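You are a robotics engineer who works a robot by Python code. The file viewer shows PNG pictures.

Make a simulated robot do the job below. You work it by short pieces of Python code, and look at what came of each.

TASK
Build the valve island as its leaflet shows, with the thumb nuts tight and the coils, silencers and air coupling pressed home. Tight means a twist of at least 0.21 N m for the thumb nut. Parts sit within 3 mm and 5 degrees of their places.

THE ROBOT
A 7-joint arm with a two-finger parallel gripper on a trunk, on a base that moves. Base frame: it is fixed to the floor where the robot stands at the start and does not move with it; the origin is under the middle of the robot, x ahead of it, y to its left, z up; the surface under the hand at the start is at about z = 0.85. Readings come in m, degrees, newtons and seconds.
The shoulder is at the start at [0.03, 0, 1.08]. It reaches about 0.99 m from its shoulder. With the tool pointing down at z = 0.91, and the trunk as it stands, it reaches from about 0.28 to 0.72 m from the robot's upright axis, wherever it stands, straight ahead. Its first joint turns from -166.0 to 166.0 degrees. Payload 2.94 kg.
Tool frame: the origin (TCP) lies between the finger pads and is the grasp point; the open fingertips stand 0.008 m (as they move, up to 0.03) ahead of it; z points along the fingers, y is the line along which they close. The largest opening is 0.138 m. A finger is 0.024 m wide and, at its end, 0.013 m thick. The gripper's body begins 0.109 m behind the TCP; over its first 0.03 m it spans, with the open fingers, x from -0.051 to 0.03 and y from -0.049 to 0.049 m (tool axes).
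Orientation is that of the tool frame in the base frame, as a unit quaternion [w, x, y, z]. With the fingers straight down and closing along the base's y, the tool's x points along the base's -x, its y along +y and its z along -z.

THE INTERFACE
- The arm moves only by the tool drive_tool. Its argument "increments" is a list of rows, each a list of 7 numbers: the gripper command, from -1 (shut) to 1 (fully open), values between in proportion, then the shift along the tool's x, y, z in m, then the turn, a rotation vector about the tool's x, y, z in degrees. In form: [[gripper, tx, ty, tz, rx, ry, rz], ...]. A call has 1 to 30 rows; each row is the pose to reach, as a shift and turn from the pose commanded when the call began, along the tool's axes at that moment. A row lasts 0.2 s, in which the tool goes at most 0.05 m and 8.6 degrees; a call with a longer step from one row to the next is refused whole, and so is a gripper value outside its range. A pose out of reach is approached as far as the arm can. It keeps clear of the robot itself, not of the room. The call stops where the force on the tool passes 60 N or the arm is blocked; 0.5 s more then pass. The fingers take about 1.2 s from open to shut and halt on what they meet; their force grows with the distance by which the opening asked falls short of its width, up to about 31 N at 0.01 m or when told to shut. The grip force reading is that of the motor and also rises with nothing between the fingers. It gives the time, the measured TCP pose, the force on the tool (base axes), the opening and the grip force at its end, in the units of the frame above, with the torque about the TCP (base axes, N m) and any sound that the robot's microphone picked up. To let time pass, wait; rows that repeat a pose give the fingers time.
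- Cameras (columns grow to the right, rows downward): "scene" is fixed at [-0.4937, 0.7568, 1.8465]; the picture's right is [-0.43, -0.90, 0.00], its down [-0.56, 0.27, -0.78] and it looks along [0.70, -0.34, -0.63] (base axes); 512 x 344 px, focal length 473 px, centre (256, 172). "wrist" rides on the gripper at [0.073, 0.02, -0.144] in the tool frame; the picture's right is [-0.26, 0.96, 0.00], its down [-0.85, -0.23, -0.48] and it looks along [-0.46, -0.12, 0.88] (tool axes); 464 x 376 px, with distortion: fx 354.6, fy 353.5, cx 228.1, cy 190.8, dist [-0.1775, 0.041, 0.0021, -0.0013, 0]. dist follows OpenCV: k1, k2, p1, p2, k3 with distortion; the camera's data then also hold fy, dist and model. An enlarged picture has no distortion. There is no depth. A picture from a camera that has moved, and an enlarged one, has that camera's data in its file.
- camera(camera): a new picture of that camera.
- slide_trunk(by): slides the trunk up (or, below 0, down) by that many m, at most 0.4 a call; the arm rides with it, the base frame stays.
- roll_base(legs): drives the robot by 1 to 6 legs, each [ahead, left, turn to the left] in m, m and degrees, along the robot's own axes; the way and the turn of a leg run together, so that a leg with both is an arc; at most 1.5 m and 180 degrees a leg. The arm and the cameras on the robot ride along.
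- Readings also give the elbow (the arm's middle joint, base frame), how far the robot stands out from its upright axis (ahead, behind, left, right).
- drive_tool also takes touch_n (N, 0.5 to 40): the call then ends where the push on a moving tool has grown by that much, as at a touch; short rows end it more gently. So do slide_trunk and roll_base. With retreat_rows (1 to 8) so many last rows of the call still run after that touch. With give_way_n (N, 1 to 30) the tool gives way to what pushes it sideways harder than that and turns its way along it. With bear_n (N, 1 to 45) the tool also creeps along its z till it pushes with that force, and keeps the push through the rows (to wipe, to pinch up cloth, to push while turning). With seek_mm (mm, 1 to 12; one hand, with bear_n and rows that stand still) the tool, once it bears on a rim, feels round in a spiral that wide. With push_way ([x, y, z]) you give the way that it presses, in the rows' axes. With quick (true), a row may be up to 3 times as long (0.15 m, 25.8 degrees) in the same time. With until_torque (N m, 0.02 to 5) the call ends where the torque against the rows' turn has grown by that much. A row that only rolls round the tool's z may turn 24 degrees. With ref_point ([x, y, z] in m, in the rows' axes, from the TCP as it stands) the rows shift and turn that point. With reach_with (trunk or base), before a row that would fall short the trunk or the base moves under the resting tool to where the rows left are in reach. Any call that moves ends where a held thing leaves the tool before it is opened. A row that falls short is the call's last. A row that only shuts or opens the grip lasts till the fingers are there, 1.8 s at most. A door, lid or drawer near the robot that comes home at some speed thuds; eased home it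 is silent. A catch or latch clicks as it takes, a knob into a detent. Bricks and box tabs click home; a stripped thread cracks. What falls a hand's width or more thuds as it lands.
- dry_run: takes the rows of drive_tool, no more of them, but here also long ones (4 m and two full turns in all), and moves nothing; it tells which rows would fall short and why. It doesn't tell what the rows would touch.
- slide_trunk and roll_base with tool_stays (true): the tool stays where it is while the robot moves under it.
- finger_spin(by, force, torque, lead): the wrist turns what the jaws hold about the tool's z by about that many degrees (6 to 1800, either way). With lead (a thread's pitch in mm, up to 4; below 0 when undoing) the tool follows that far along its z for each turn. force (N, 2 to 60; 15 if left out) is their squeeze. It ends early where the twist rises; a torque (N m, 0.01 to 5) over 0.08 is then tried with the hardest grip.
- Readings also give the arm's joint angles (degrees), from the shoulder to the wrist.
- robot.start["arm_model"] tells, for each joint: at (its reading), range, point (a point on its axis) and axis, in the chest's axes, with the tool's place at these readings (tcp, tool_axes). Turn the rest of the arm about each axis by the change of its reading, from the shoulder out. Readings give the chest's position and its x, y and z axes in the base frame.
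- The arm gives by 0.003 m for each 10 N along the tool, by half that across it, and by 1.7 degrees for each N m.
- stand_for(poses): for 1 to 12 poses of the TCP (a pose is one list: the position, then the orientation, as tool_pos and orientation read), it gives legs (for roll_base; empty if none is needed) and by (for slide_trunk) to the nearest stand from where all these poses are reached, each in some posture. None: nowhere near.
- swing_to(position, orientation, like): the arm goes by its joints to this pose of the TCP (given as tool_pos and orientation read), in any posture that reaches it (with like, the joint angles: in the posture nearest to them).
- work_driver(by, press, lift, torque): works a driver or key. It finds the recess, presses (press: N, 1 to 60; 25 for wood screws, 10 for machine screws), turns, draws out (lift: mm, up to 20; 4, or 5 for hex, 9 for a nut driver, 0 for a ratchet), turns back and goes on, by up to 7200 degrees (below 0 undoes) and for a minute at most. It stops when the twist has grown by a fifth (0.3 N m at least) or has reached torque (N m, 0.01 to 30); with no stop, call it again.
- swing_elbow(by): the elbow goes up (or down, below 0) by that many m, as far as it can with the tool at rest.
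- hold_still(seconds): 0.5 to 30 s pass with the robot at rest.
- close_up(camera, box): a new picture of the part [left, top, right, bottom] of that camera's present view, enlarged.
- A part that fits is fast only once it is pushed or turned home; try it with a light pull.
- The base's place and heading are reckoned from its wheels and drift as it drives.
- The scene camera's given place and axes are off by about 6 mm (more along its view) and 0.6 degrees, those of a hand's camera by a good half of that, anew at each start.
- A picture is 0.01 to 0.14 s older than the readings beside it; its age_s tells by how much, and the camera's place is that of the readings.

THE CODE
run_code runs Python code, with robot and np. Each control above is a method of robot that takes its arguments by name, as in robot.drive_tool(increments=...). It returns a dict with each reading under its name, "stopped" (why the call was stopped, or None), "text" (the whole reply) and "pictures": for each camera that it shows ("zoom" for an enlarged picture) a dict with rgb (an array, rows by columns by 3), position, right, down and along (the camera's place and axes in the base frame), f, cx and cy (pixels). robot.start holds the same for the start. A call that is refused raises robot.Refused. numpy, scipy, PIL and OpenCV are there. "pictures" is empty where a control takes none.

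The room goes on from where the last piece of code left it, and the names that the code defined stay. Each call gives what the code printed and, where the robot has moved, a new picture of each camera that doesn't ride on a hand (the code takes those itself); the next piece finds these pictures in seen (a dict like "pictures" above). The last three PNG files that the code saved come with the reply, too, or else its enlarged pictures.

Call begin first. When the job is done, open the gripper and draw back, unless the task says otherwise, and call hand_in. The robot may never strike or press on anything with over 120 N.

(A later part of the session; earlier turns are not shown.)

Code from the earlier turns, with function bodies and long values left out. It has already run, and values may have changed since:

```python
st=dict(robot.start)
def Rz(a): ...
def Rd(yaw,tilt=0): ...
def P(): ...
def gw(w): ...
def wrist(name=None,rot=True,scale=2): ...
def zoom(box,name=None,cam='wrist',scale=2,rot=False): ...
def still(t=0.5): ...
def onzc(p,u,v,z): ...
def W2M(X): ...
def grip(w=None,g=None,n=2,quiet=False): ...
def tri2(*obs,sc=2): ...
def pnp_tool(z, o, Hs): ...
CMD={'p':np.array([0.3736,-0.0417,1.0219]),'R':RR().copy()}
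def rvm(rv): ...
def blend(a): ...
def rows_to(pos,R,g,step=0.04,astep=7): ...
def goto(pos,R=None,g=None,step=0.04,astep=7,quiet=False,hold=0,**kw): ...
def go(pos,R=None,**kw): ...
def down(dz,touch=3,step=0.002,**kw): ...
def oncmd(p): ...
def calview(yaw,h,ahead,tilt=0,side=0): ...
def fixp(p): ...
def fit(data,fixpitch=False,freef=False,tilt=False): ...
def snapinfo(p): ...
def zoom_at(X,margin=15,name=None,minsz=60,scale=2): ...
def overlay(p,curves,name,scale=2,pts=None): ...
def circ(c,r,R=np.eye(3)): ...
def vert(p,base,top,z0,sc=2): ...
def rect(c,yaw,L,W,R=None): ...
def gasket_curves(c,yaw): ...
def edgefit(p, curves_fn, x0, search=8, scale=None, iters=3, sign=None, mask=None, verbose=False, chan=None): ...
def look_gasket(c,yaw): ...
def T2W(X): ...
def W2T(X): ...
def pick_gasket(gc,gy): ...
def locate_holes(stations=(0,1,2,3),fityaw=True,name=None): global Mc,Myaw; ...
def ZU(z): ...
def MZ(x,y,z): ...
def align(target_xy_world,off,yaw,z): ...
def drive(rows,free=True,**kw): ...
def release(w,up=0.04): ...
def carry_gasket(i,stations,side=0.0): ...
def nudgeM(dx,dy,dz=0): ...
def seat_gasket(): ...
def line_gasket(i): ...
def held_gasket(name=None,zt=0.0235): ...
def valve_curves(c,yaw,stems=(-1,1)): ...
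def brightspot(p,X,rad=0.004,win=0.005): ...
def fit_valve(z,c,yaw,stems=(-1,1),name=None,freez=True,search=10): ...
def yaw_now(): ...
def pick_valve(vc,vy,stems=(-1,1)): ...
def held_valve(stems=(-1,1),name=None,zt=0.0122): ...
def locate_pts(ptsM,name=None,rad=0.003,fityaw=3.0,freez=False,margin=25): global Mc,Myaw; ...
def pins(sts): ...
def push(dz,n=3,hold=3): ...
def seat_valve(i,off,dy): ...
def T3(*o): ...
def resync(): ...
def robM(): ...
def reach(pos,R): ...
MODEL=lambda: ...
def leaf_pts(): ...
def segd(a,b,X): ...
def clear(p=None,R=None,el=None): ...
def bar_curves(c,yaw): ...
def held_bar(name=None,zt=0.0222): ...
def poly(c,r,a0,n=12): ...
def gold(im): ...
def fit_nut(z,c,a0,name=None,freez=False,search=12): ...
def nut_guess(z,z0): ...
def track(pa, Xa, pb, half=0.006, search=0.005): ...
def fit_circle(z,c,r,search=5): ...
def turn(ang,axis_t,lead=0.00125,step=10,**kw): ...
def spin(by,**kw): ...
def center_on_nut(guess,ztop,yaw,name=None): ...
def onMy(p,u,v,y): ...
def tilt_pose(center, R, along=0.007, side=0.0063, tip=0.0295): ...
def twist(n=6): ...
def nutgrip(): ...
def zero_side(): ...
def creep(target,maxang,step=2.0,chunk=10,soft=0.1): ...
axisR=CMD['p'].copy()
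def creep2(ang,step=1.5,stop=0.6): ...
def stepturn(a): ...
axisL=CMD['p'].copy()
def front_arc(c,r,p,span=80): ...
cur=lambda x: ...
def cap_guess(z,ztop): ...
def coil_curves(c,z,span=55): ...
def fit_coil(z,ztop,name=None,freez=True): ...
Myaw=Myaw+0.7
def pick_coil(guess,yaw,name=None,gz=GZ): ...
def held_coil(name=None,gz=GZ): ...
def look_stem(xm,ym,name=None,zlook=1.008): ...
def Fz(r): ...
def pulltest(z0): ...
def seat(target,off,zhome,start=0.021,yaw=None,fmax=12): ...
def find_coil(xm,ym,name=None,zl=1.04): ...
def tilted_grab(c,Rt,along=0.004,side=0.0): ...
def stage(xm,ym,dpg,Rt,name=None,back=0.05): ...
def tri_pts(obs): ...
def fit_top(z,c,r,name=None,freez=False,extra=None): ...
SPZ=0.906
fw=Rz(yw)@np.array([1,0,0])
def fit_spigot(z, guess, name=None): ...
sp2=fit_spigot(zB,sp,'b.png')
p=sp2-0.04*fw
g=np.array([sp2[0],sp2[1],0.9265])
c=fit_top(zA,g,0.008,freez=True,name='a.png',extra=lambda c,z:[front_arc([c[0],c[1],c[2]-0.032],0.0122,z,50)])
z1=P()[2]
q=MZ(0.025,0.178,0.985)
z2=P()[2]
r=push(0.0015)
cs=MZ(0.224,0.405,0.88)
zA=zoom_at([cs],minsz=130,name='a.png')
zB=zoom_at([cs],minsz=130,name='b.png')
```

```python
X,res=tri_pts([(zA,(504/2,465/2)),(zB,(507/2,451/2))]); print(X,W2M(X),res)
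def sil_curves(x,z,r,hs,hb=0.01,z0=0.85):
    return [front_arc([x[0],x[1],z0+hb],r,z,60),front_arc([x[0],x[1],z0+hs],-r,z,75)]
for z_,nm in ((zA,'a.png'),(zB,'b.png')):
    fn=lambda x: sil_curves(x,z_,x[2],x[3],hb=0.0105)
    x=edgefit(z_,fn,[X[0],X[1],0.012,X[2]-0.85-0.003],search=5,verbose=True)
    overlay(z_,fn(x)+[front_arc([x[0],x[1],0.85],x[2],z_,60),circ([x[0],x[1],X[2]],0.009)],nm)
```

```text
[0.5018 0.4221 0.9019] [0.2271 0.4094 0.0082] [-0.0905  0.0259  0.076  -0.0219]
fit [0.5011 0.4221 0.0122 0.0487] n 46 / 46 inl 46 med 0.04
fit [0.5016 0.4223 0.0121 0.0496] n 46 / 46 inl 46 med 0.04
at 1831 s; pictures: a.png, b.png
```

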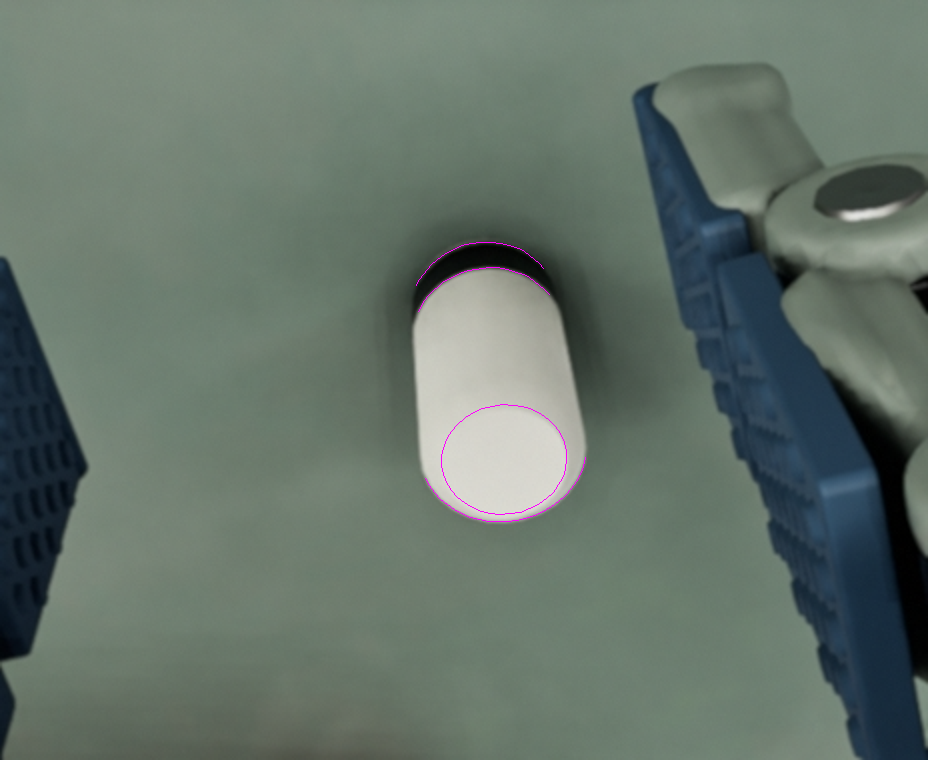

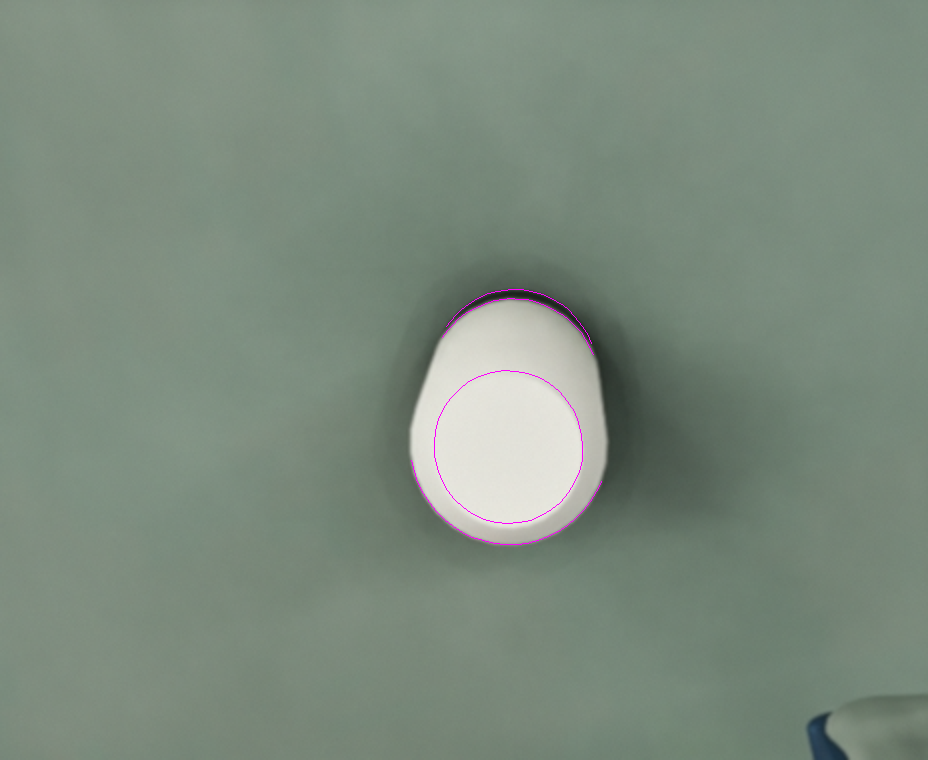

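```python
def fit_sil(z,c,z0=0.85,name=None,search=8,freez=False):
    fn=lambda x: sil_curves(x,z,0.01215,0.0487,hb=0.0105,z0=x[2] if freez else z0)
    x=edgefit(z,fn,[c[0],c[1],z0],search=search,chan=lambda im: im.min(2)); x=edgefit(z,fn,x,search=3,verbose=True,chan=lambda im: im.min(2))
    if name: overlay(z,fn(x)+[front_arc([x[0],x[1],x[2] if freez else z0],0.01215,z,60)],name)
    return np.array([x[0],x[1],x[2] if freez else z0])
def pick_sil(c,yaw,n1=None,n2=None):
    go([c[0],c[1],0.97],Rd(yaw),g=gw(0.044),quiet=True); go(ZU(0.94),quiet=True,step=0.01,hold=1); still()
    c2=fit_sil(zoom_at([[c[0],c[1],0.88]],minsz=150),c,name=n1,search=10); print('shift',(c2-c)[:2]*1000)
    assert np.linalg.norm((c2-c)[:2])<0.003
    r=goto([c2[0],c2[1],0.900],step=0.004,touch_n=3,quiet=True); assert not r['stopped']
    grip(0.029,quiet=True); grip(0.012,n=3)
    go(ZU(0.945),step=0.01,quiet=True); still(); assert 0.022<st['gripper_width']<0.026
    g0=T2W([0,0,0.05]); z=zoom_at([T2W([0,0,0.022])],minsz=150)
    c3=fit_sil(z,g0,z0=g0[2],name=n2); off=W2T(c3); print('in hand',off*1000, W2T(fit_sil(z,c3,z0=g0[2],freez=True,search=4))*1000); return off
off=pick_sil(np.array([0.5013,0.4222,0.85]),Myaw,'a.png','b.png')
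```

```text
fit [0.5009 0.421  0.85  ] n 46 / 46 inl 40 med 0.48
shift [-0.3551 -1.2118]
t 1838.6 pos [0.5008 0.4218 0.8995] yaw 16.7 z-ax [-0.0006  0.004  -1.    ] F [0.7, 0.9, 0.6] T [0.0, 0.0, -0.02] w 0.0243 gf 30.7  
fit [0.5014 0.4208 0.895 ] n 43 / 46 inl 27 med 0.46
fit [0.5009 0.4209 0.8963] n 37 / 46 inl 32 med 0.26
in hand [-0.2447 -0.3912 50.    ] [ 0.1895 -0.1707 48.665 ]
at 1841 s; pictures: scene, a.png, b.png
```

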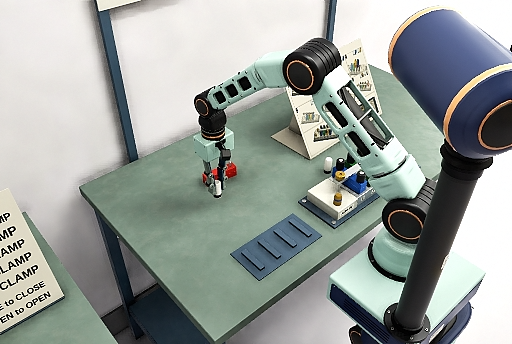

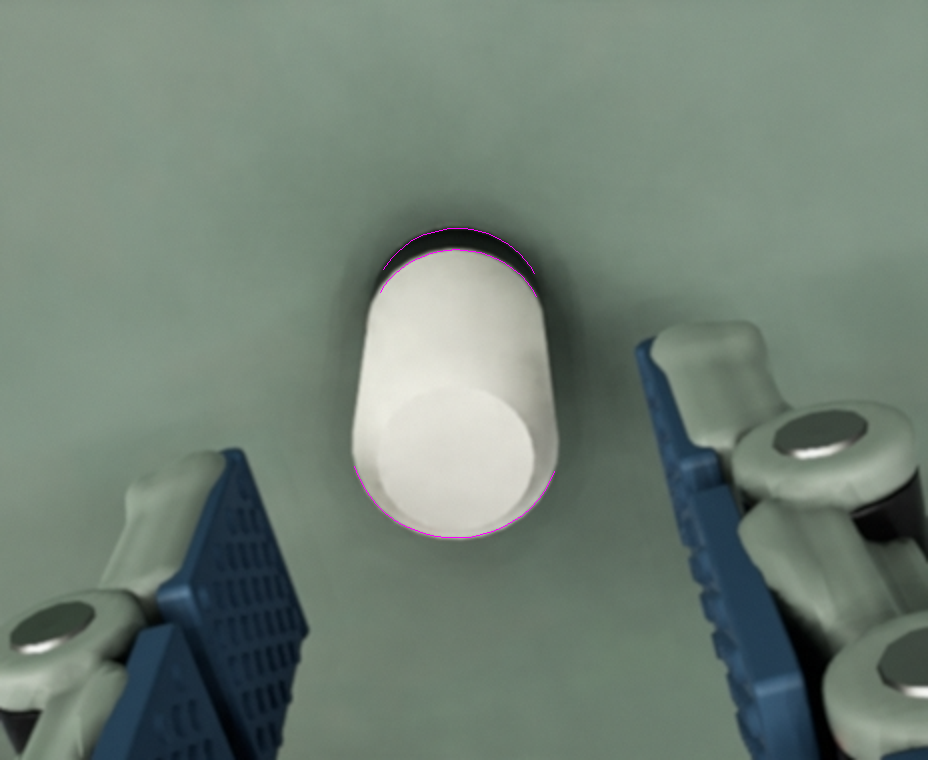

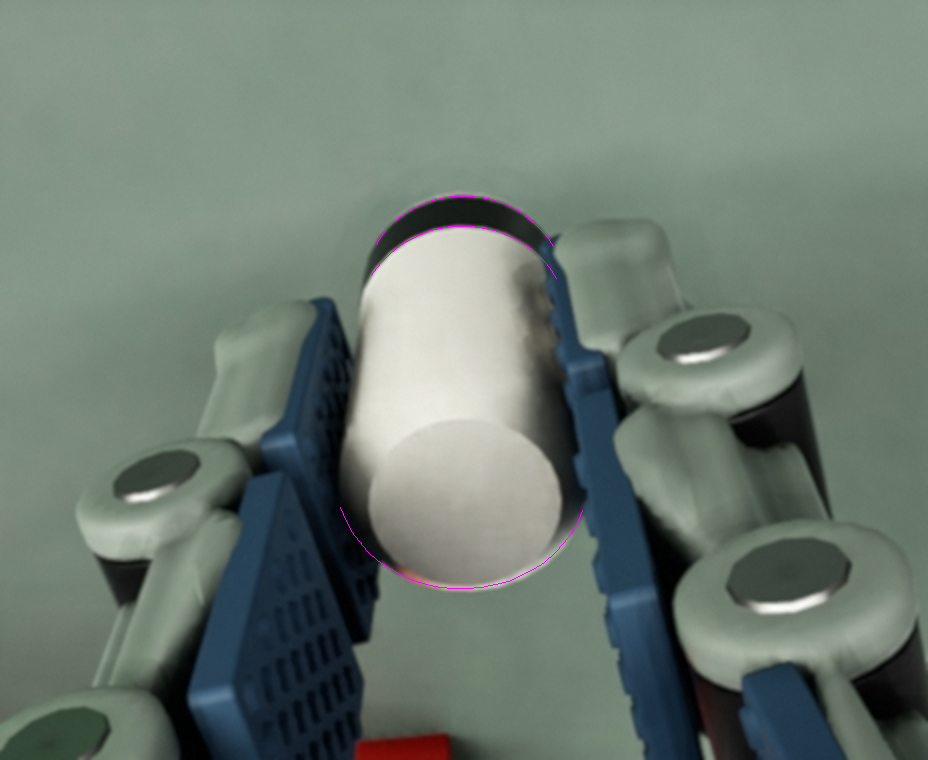

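```python
off=np.array([0.0,-0.0003,0.05])
go(ZU(1.05),quiet=True); go(MZ(0.09,0.10,1.05),quiet=True)
yw=Myaw-45; fw=Rz(yw)@np.array([1,0,0])
sp=MZ(0.036,-0.164,SPZ); p=sp+0.025*fw
go([p[0],p[1],1.05],Rd(yw),quiet=True); clear(); go(ZU(1.02),quiet=True,hold=1); still()
sp=fit_spigot(zoom_at([sp],minsz=80),sp,'a.png')
p=sp+0.022*fw; go([p[0],p[1],1.02],quiet=True,step=0.01); go(ZU(0.975),quiet=True,step=0.01,hold=1); still()
sp2=fit_spigot(zoom_at([sp],minsz=80),sp,'b.png'); print((sp2-sp)*1000); wrist('c.png')
```

```text
leaflet clearance (axis): forearm 0.364 hand 0.215 cam 0.331 elbowM [-0.117  0.117] 1.397 wristM [ 0.054 -0.182] 1.322
fit [ 0.4802 -0.183   0.9046  0.005 ] n 44 / 46 inl 43 med 0.24
spigot M [  34.6 -164.7]
fit [ 0.4795 -0.1825  0.9047  0.005 ] n 42 / 46 inl 42 med 0.22
spigot M [  34.1 -164. ]
[-0.6986  0.4958  0.    ]
at 1850 s; pictures: scene, a.png, b.png, c.png
```

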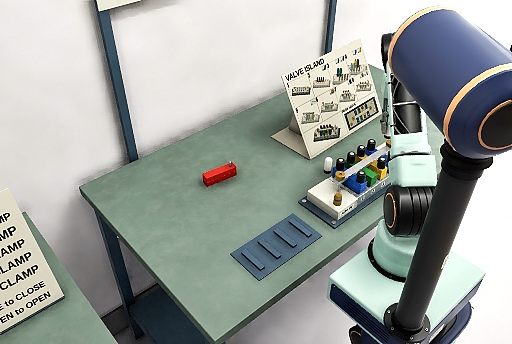

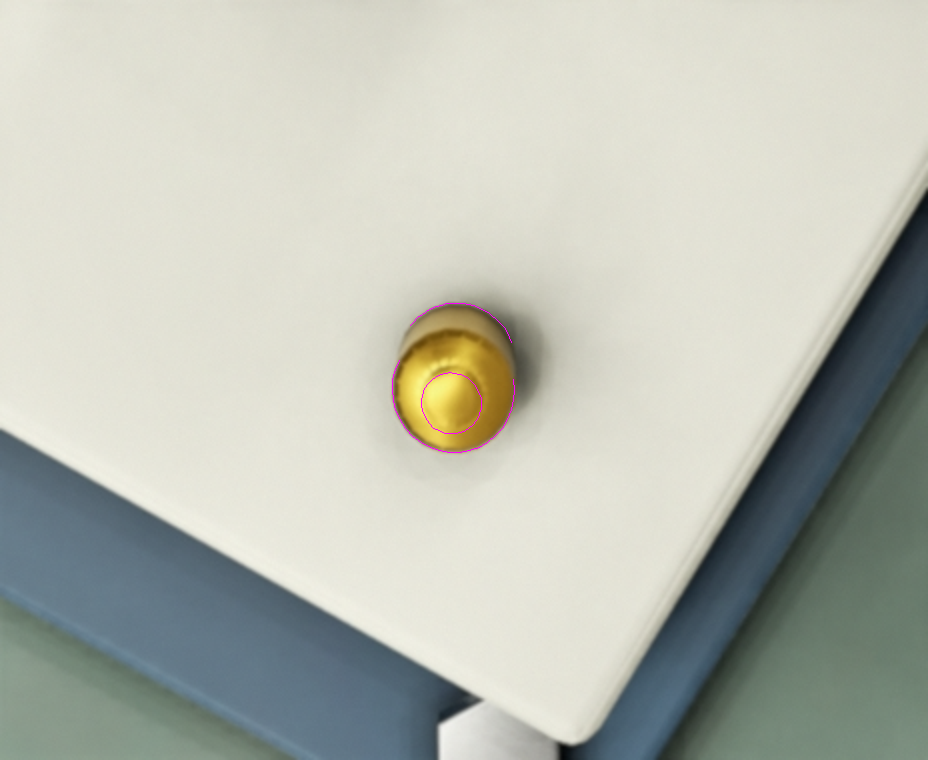

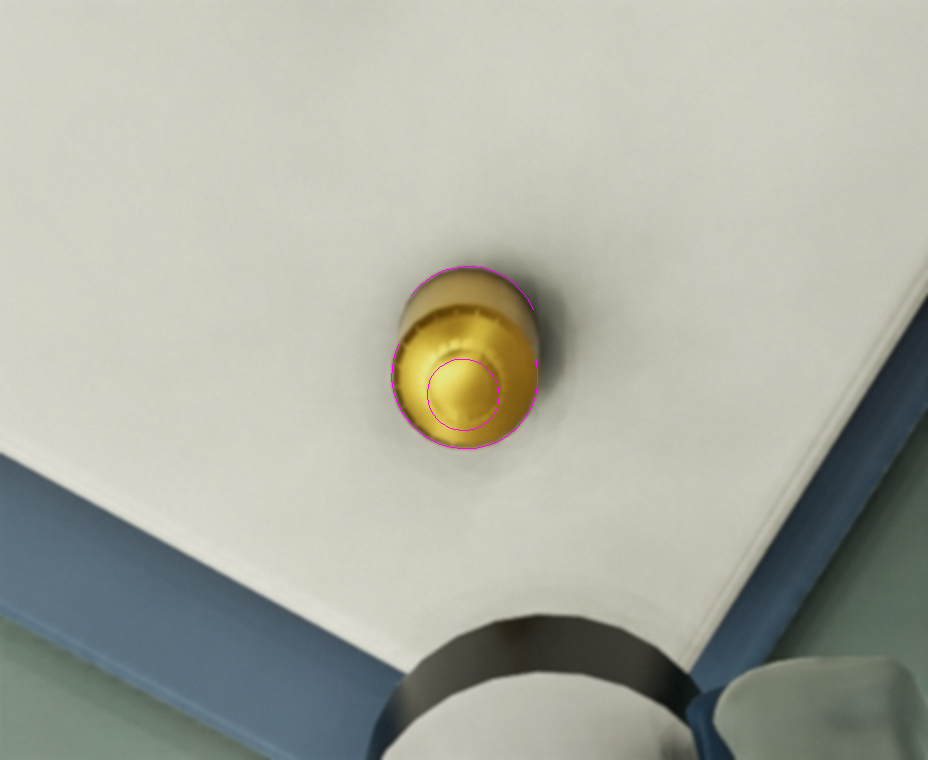

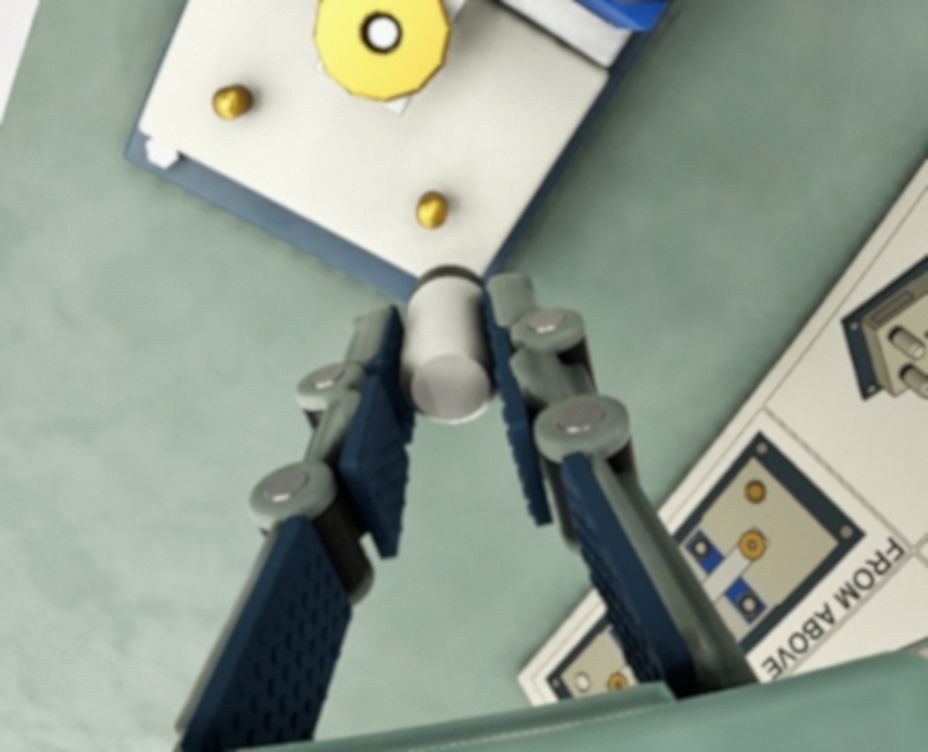

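```python
def press_on(target,off,zhome,yaw,start=0.02,fstop=15):
    align(target,off,yaw,zhome+start); still(); f0=np.array(st['mean force'])
    r=down(start+0.004,touch=3,step=0.001); snap='snap' in r['text']
    print('first stop above home %.1f mm'%((P()[2]-zhome)*1000))
    for i in range(14):
        r=push(0.0015,n=2,hold=2); snap|='snap' in r['text']; f=np.array(r['mean force'])-f0
        if f[2]>fstop: break
        if not snap and np.linalg.norm(f[:2])>2.5:
            d=f[:2]/6700; d*=min(1,0.0006/np.linalg.norm(d)); r=goto(CMD['p']+[d[0],d[1],0],step=0.002,quiet=True,hold=1); snap|='snap' in r['text']; print('  yield',(d*1000).round(2))
    zb=P()[2]; print('snap',snap,'z-zhome %.1f mm'%((zb-zhome)*1000))
    return snap and pulltest(zb)
ok=press_on(sp2,off,0.943,yw)
zoom_at([sp2+[0,0,0.02]],minsz=170,name='a.png')
```

```text
t 1856.4 pos [ 0.4807 -0.1822  0.9445] yaw -28.7 z-ax [ 0.001   0.0039 -1.    ] F [0.8, 0.3, 0.7] T [0.03, -0.07, -0.04] w 0.0243 gf 31.0 STOP: stopped in row 21: the force on the tool changed by as much as was asked; the commanded pose now lies on the row's line, as far along as the tool got
   >> heard: snap
first stop above home 1.5 mm
cmd z 0.9430 meas [ 0.4807 -0.1822  0.9445] meanF [0.42, -0.11, 4.65] T [0.04, -0.04, 0.02] w 0.0243 
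cmd z 0.9415 meas [ 0.4806 -0.1821  0.9445] meanF [1.6, -1.06, 5.71] T [0.04, 0.01, 0.04] w 0.0243 
cmd z 0.9400 meas [ 0.4806 -0.1821  0.9445] meanF [1.47, -0.11, 9.9] T [0.06, 0.0, 0.02] w 0.0243 
cmd z 0.9385 meas [ 0.4806 -0.1821  0.9445] meanF [0.88, 0.07, 11.74] T [0.06, 0.02, 0.05] w 0.0243 
cmd z 0.9370 meas [ 0.4805 -0.1821  0.9445] meanF [0.56, 0.26, 13.09] T [0.08, 0.03, 0.04] w 0.0243 
cmd z 0.9355 meas [ 0.4806 -0.1821  0.9445] meanF [-0.81, 1.33, 17.51] T [0.11, 0.02, 0.05] w 0.0243 
snap True z-zhome 1.5 mm
cmd z 0.9465 meas [ 0.4806 -0.1822  0.9445] meanF [1.02, 1.39, -4.68] T [0.02, -0.08, 0.04] w 0.0243 
cmd z 0.9445 meas [ 0.4807 -0.1822  0.9445] meanF [-0.53, 0.76, -0.97] T [0.09, -0.02, 0.05] w 0.0243 
holds True
at 1864 s; pictures: scene, a.png
```

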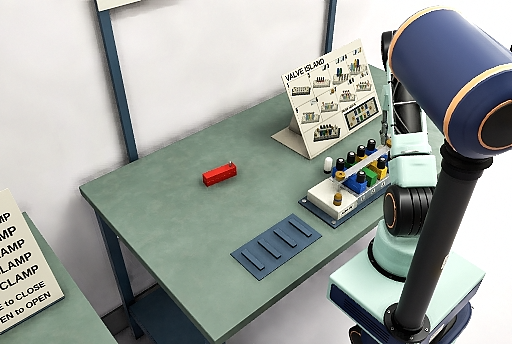

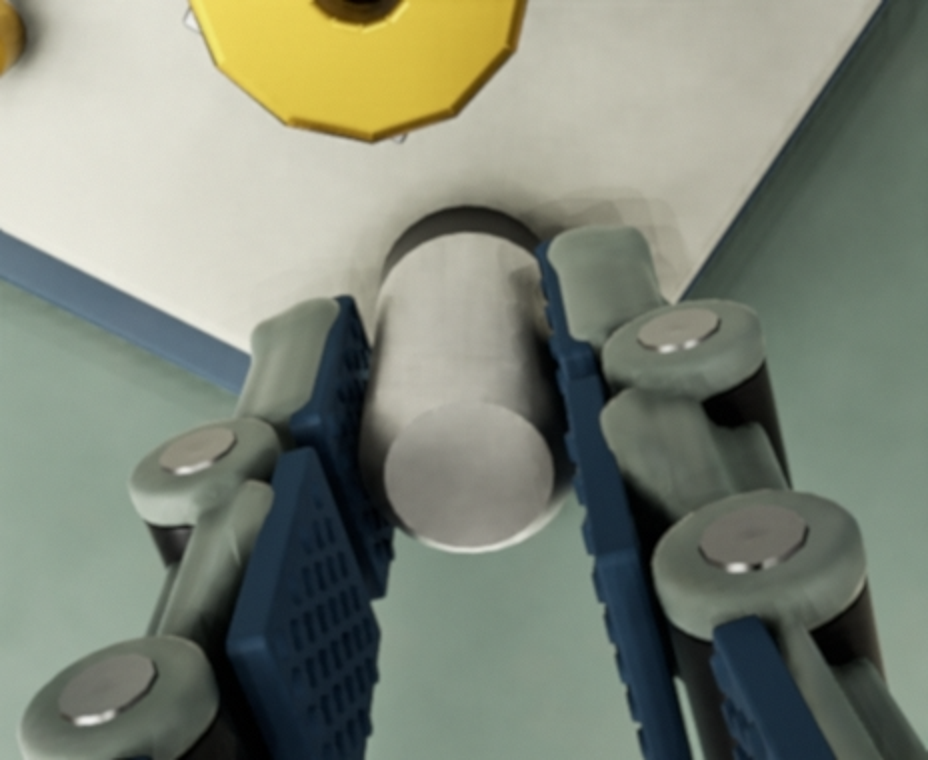

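```python
release(0.032,up=0.10); still(); wrist('a.png')
go(MZ(0.13,0.03,1.04),Rd(Myaw),g=gw(0.044),quiet=True); go(ZU(1.0),quiet=True,hold=1); clear(); still()
zA=zoom_at([MZ(0.115,0.03,0.88)],minsz=130,name='b.png')
```

```text
leaflet clearance (axis): forearm 0.265 hand 0.116 cam 0.265 elbowM [-0.118  0.209] 1.45 wristM [0.13 0.03] 1.272
at 1872 s; pictures: scene, a.png, b.png
```

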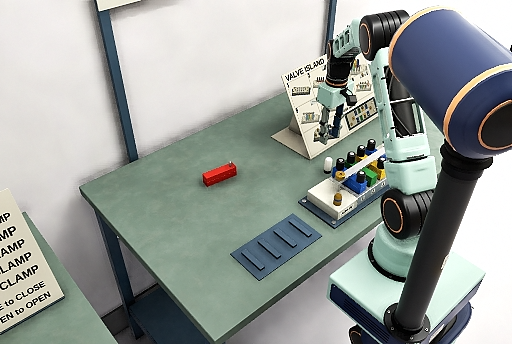

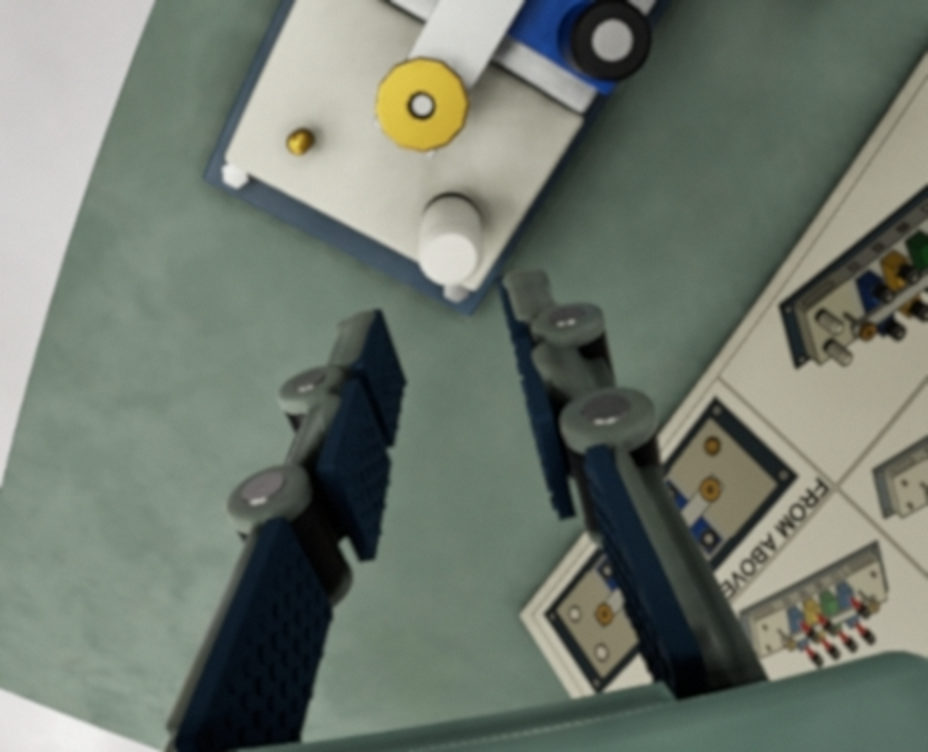

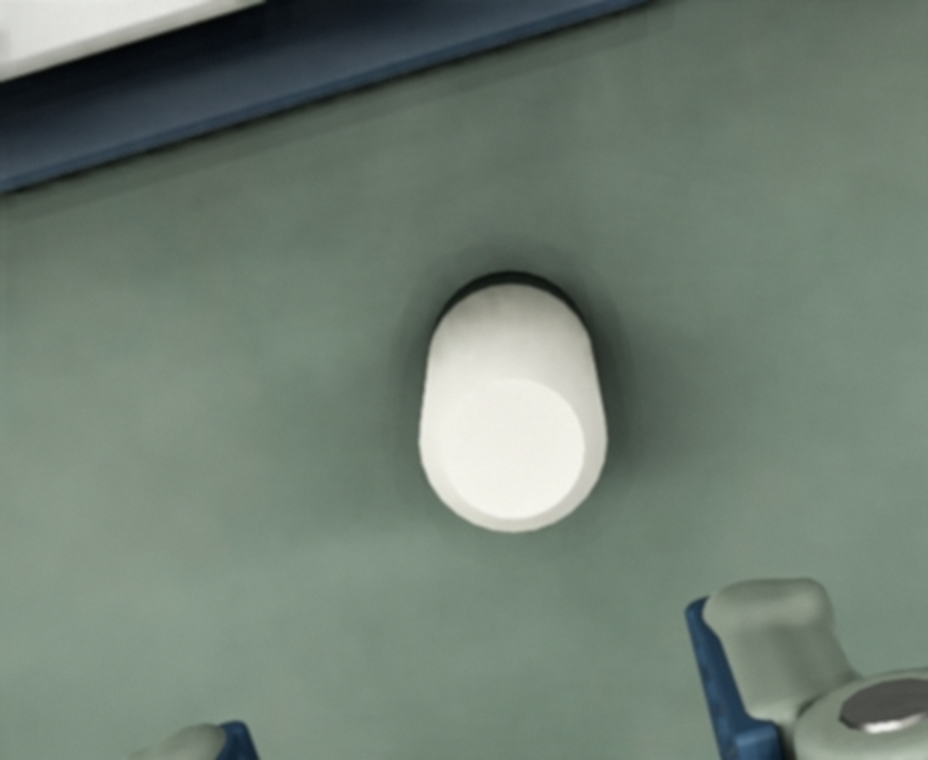

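```python
c=onzc(zA,512/2,448/2,0.902); c=fit_sil(zA,c); print(W2M(c))
off=pick_sil(c,Myaw,None,'a.png'); clear()
go(ZU(1.05),quiet=True)
yw=Myaw+42; fw=Rz(yw)@np.array([1,0,0])
sp=MZ(-0.036,-0.164,SPZ); p=sp+0.02*fw
print(reach([sp[0],sp[1],0.935],Rd(yw)))
go([p[0],p[1],1.05],Rd(yw),quiet=True); clear(); go(ZU(1.025),quiet=True,hold=1); still()
sp=fit_spigot(zoom_at([sp],minsz=80),sp,'b.png')
p=sp+0.004*fw; go([p[0],p[1],1.025],quiet=True,step=0.01); go(ZU(1.005),quiet=True,step=0.01,hold=1); still()
sp2=fit_spigot(zoom_at([sp],minsz=80),sp,'c.png'); print((sp2-sp)*1000)
```

```text
fit [0.5024 0.0323 0.85  ] n 46 / 46 inl 43 med 0.48
[ 0.117   0.0355 -0.0437]
fit [0.5033 0.0328 0.85  ] n 46 / 46 inl 45 med 0.48
shift [0.9594 0.4268]
t 1878.6 pos [0.5025 0.0329 0.9005] yaw 16.3 z-ax [ 0.0057  0.0028 -1.    ] F [0.0, -0.1, -0.3] T [0.01, 0.01, 0.01] w 0.0235 gf 30.8  
fit [0.5035 0.0326 0.8949] n 37 / 46 inl 31 med 0.44
fit [0.5032 0.0326 0.8957] n 39 / 46 inl 36 med 0.24
in hand [-0.2465 -0.2892 50.    ] [ 0.0607 -0.1867 49.2233]
leaflet clearance (axis): forearm 0.248 hand 0.099 cam 0.248 elbowM [-0.104  0.2  ] 1.436 wristM [0.118 0.036] 1.217
every row is in reach
leaflet clearance (axis): forearm 0.427 hand 0.280 cam 0.425 elbowM [-0.187  0.127] 1.453 wristM [-0.021 -0.151] 1.322
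fit [ 0.4122 -0.2009  0.9045  0.0049] n 46 / 46 inl 45 med 0.21
spigot M [ -35.6 -162.5]
fit [ 0.4123 -0.2014  0.9048  0.0049] n 46 / 46 inl 46 med 0.04
spigot M [ -35.6 -163. ]
[ 0.1482 -0.4872  0.    ]
at 1887 s; pictures: scene, a.png, b.png, c.png
```

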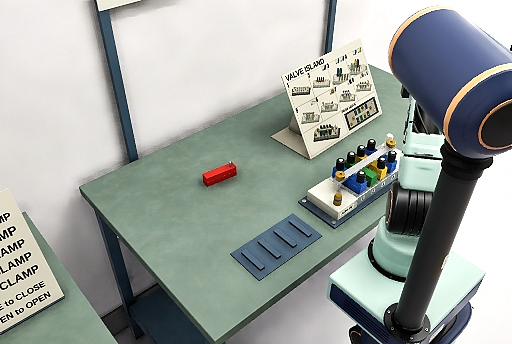

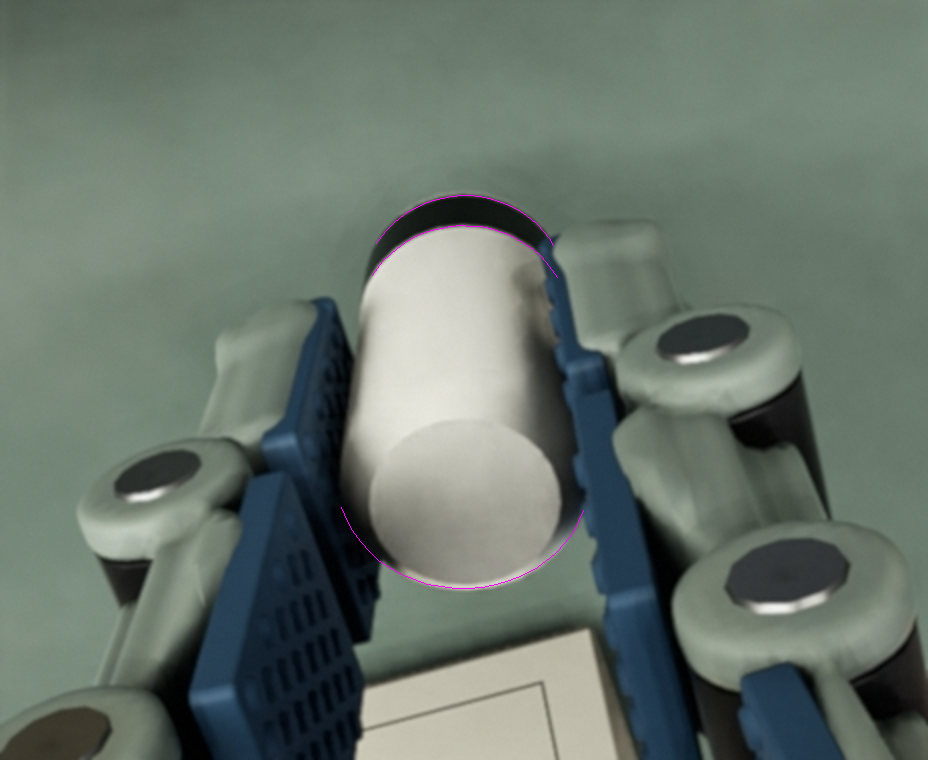

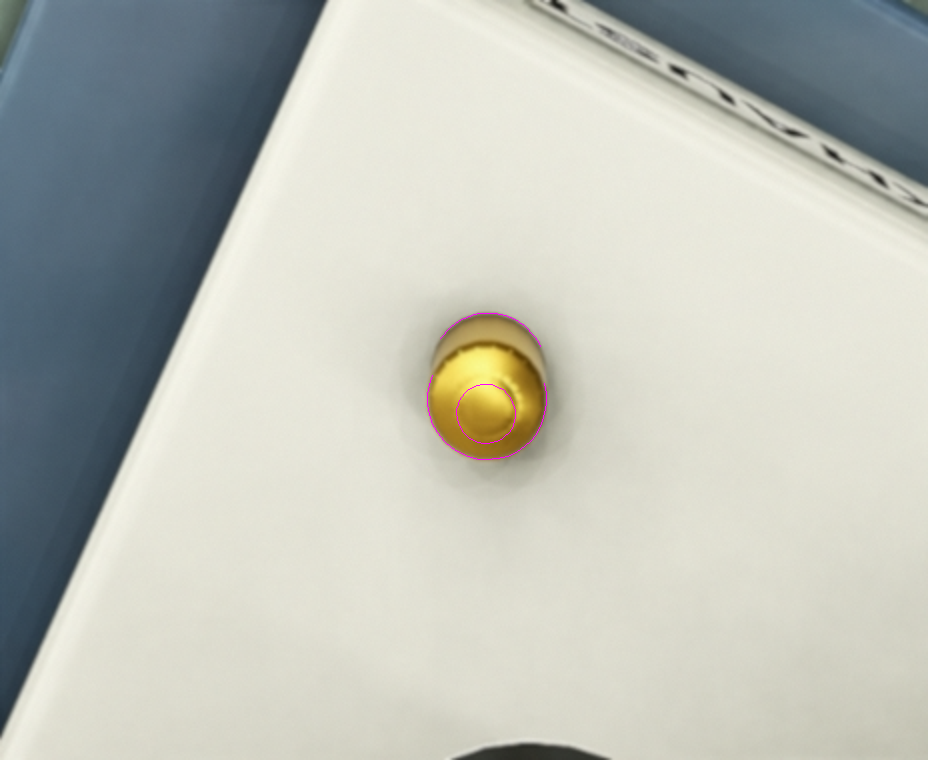

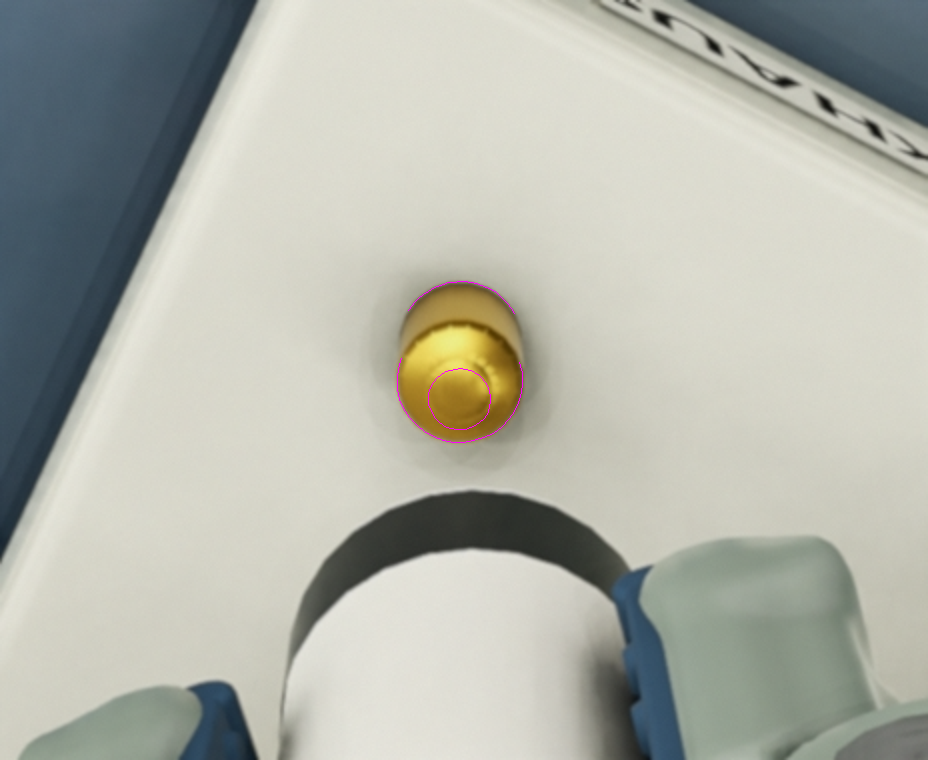

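```python
off=np.array([-0.0001,-0.0003,0.05])
align(sp2,off,yw,1.0)
r=goto(ZU(0.966),step=0.004,touch_n=3,quiet=True); assert not r['stopped']
ok=press_on(sp2,off,0.944,yw)
if ok:
    release(0.032,up=0.10); still(); wrist('a.png')
```

```text
t 1895.5 pos [ 0.4127 -0.2016  0.9447] yaw 58.5 z-ax [-0.002   0.0035 -1.    ] F [0.7, 0.1, 0.6] T [-0.03, -0.03, 0.0] w 0.0235 gf 30.7 STOP: stopped in row 22: the force on the tool changed by as much as was asked; the commanded pose now lies on the row's line, as far along as the tool got
   >> heard: snap
first stop above home 0.7 mm
cmd z 0.9432 meas [ 0.4127 -0.2016  0.9447] meanF [0.15, 0.39, 4.28] T [0.07, 0.02, 0.03] w 0.0235 
cmd z 0.9417 meas [ 0.4127 -0.2016  0.9447] meanF [0.05, 0.46, 5.92] T [0.06, 0.0, 0.0] w 0.0235 
cmd z 0.9402 meas [ 0.4126 -0.2016  0.9447] meanF [-0.5, 0.92, 10.27] T [0.05, 0.03, -0.02] w 0.0235 
cmd z 0.9387 meas [ 0.4126 -0.2016  0.9447] meanF [-0.85, 1.37, 12.27] T [0.04, 0.05, -0.03] w 0.0235 
cmd z 0.9372 meas [ 0.4126 -0.2016  0.9447] meanF [-1.1, 1.04, 16.5] T [0.09, 0.08, 0.0] w 0.0235 
snap True z-zhome 0.7 mm
cmd z 0.9467 meas [ 0.4127 -0.2016  0.9447] meanF [0.44, 0.33, -5.12] T [-0.06, -0.05, -0.03] w 0.0235 
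cmd z 0.9447 meas [ 0.4127 -0.2016  0.9447] meanF [-0.69, 0.64, -0.85] T [0.02, 0.0, -0.01] w 0.0235 
holds True
at 1907 s; pictures: scene, a.png
```

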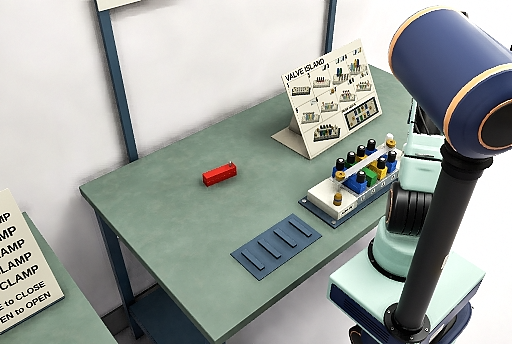

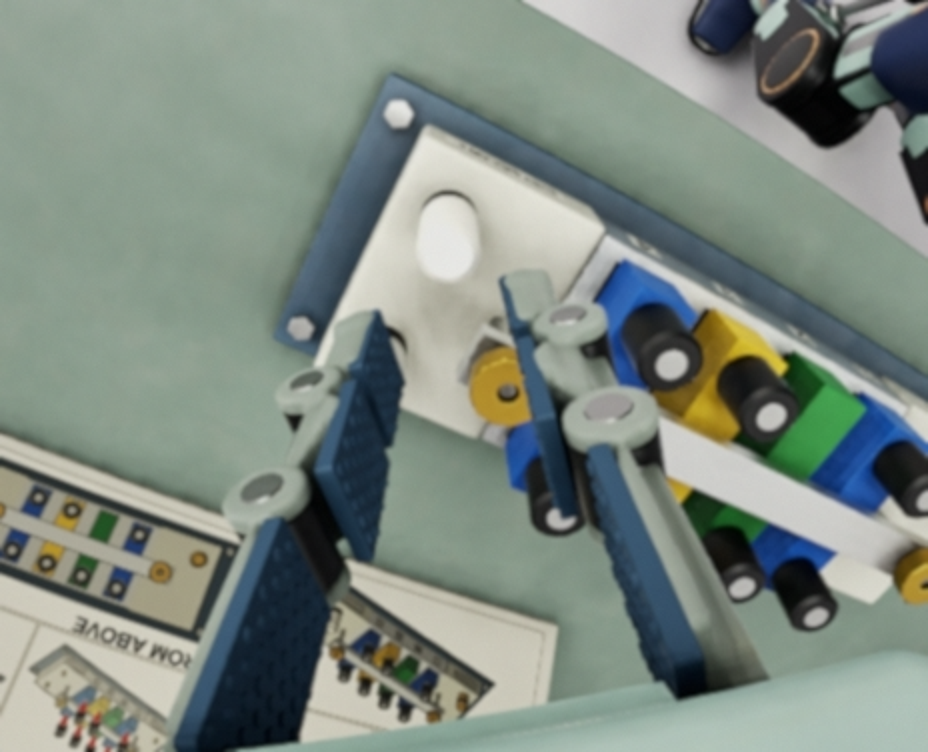

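```python
go(MZ(0.02,-0.05,1.16),Rd(Myaw),g=1,quiet=True)
go(MZ(0.07,0.0,1.22),Rd(Myaw),g=1,quiet=True); still(); clear()
zoom_at([MZ(-0.07,-0.21,0.9),MZ(0.07,0.21,0.9),MZ(-0.07,0.21,0.9),MZ(0.07,-0.21,0.9)],name='a.png')
zoom([295,120,415,235],'b.png','scene')
for t in (35,45):
    for p in [(-0.09,-0.1,1.0),(-0.09,0,1.0),(-0.09,0.1,1.0)]:
        print(t,p,reach(MZ(*p),Rd(Myaw,t))[:70])
```

```text
leaflet clearance (axis): forearm 0.463 hand 0.278 cam 0.427 elbowM [-0.198  0.227] 1.5 wristM [0.07 0.  ] 1.492
35 (-0.09, -0.1, 1.0) every row is in reach
35 (-0.09, 0, 1.0) every row is in reach
35 (-0.09, 0.1, 1.0) would fall short: row 3 (row 3: joint 4 at its end (1 is at the should
45 (-0.09, -0.1, 1.0) every row is in reach
45 (-0.09, 0, 1.0) every row is in reach
45 (-0.09, 0.1, 1.0) would fall short: row 4 (row 4: joint 4 at its end (1 is at the should
at 1910 s; pictures: scene, a.png, b.png
```

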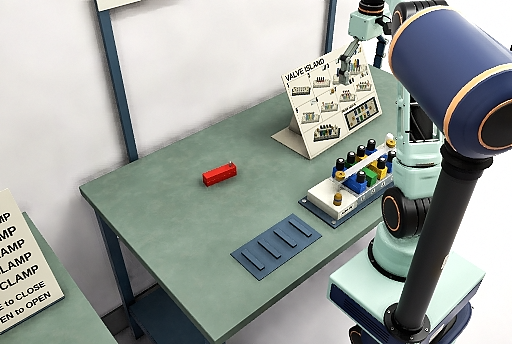

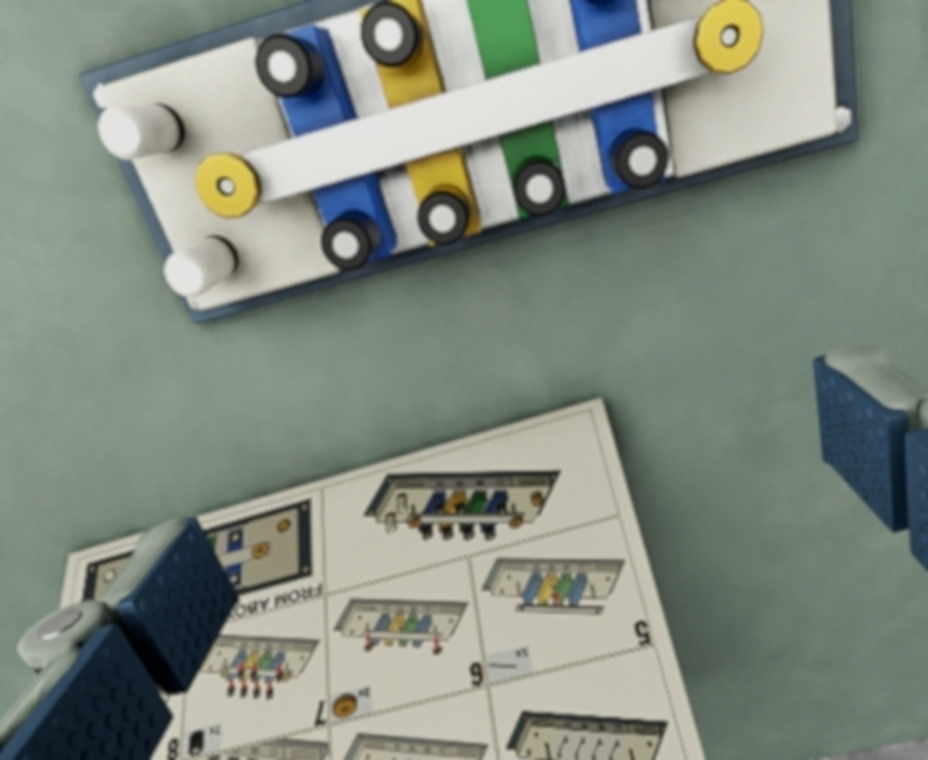

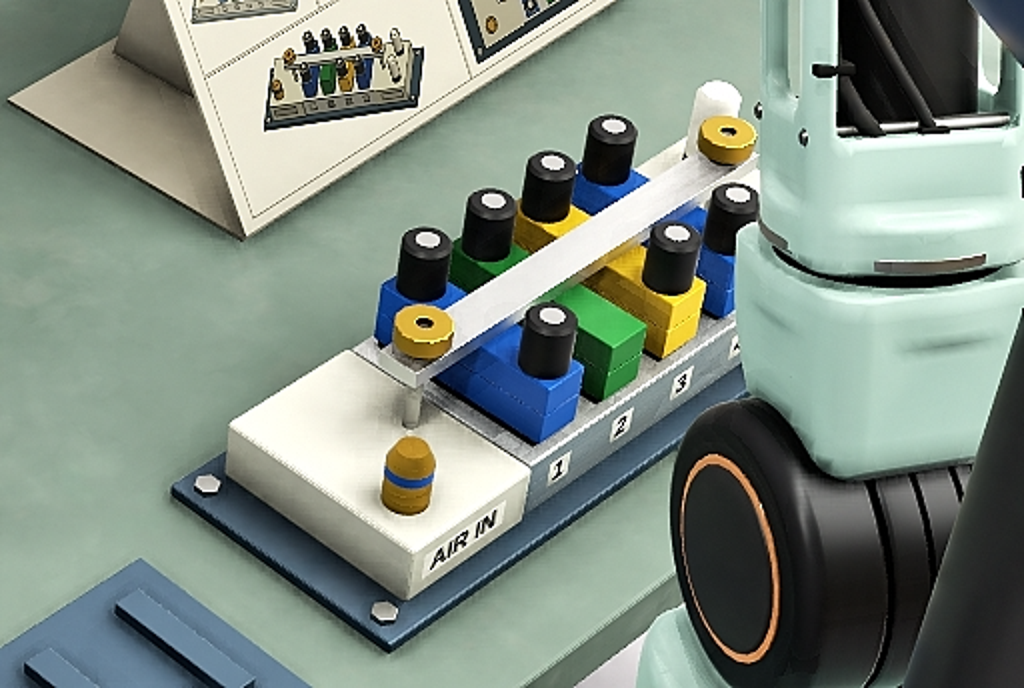

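```python
print(axisL,axisR, W2M(axisL), W2M(axisR))
go(MZ(-0.05,-0.10,1.12),Rd(Myaw,20),g=1,quiet=True)
go(MZ(-0.12,-0.10,1.03),Rd(Myaw,45),quiet=True)
print(reach(MZ(-0.12,-0.10,0.96),Rd(Myaw,45)))
r=goto(MZ(-0.12,-0.10,0.96),quiet=True,step=0.005,touch_n=4); still()
def rot180(z,name):
    from PIL import Image
    im=Image.fromarray(z['rgb'][::-1,::-1]); im.resize((im.width*2,im.height*2),Image.LANCZOS).save(name)
w=wrist(); rot180(w,'a.png')
rot180(zoom_at([MZ(-0.04,-0.19,0.89),MZ(-0.04,-0.06,0.965),MZ(-0.04,-0.19,0.965),MZ(-0.04,-0.06,0.89)],margin=5),'b.png')
```

```text
[0.3613 0.0874 0.9765] [ 0.4274 -0.1477  0.976 ] [-0.0026  0.1284  0.0828] [-0.006  -0.1158  0.0822]
every row is in reach
at 1917 s; pictures: scene, a.png, b.png
```

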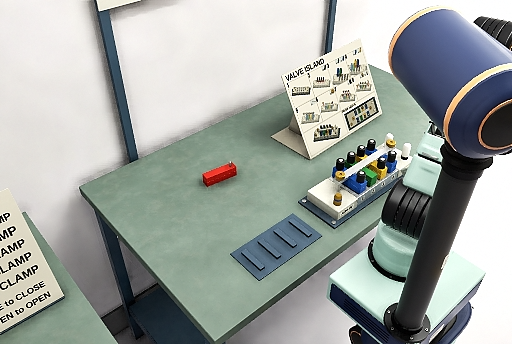

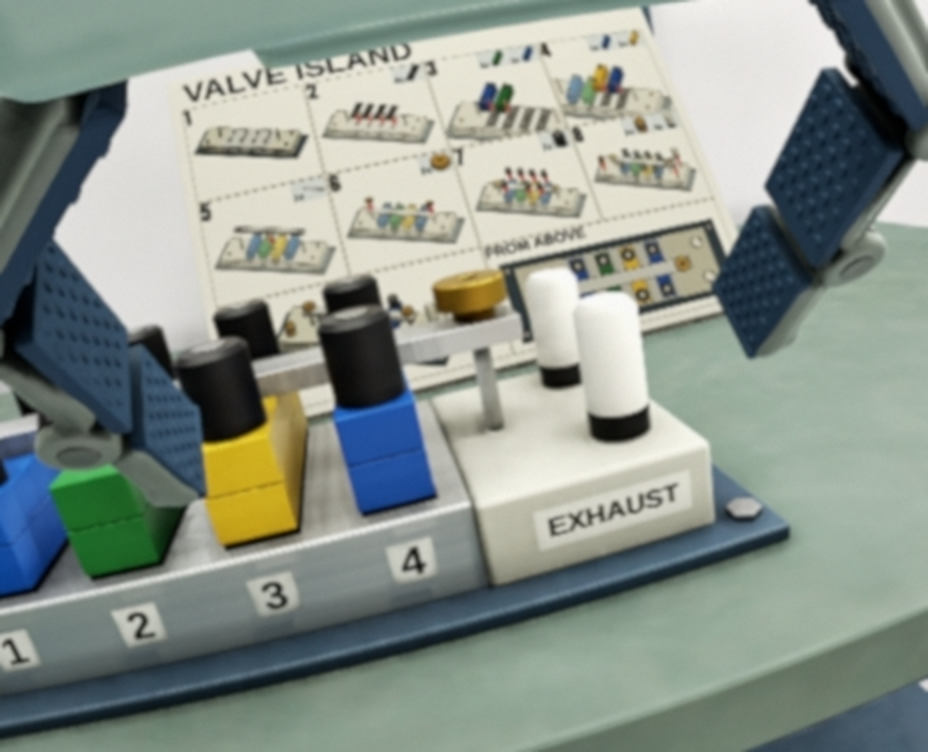

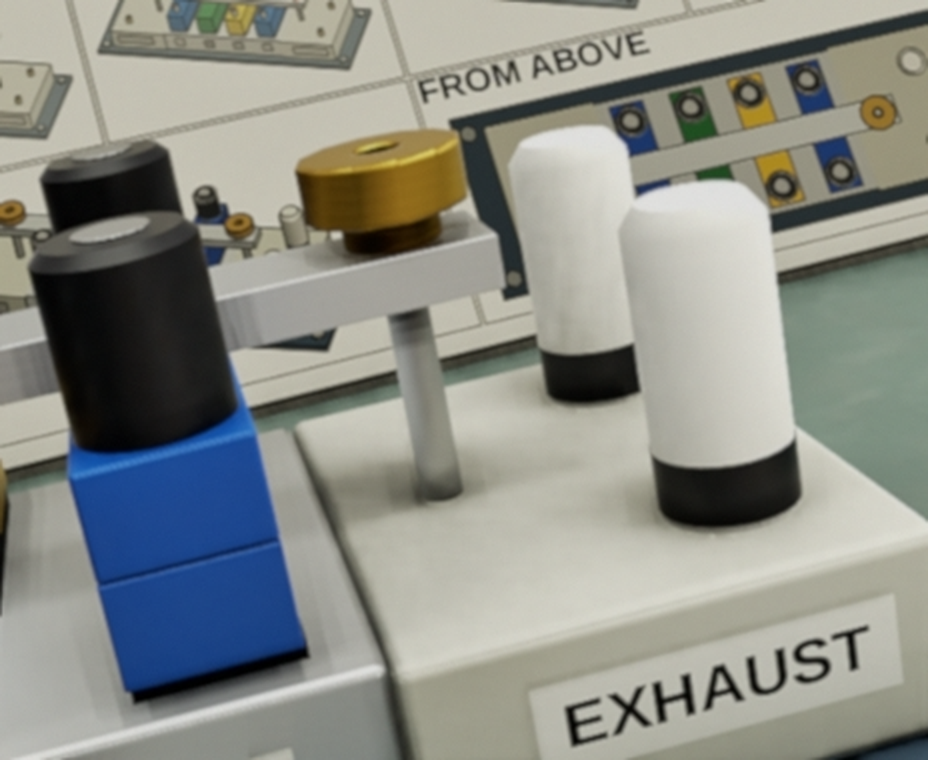

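```python
go(MZ(-0.12,-0.10,1.05),quiet=True)
go(MZ(-0.02,-0.12,1.06),Rd(Myaw),g=gw(0.044),quiet=True)
c,a_=center_on_nut(MZ(0,-0.121,0.959),0.959,Myaw,'a.png')
```

```text
fit [  0.435   -0.1501 -11.4912   0.959 ] n 87 / 87 inl 56 med 0.71
fit [  0.435   -0.1501 -11.4124   0.959 ] n 84 / 87 inl 57 med 0.75
nut [ 0.435  -0.1501  0.959 ] -11.412425842713688 [ 0.0006 -0.1203  0.0653] in tool [-0.5951  0.7681 33.    ]
at 1923 s; pictures: scene, a.png
```

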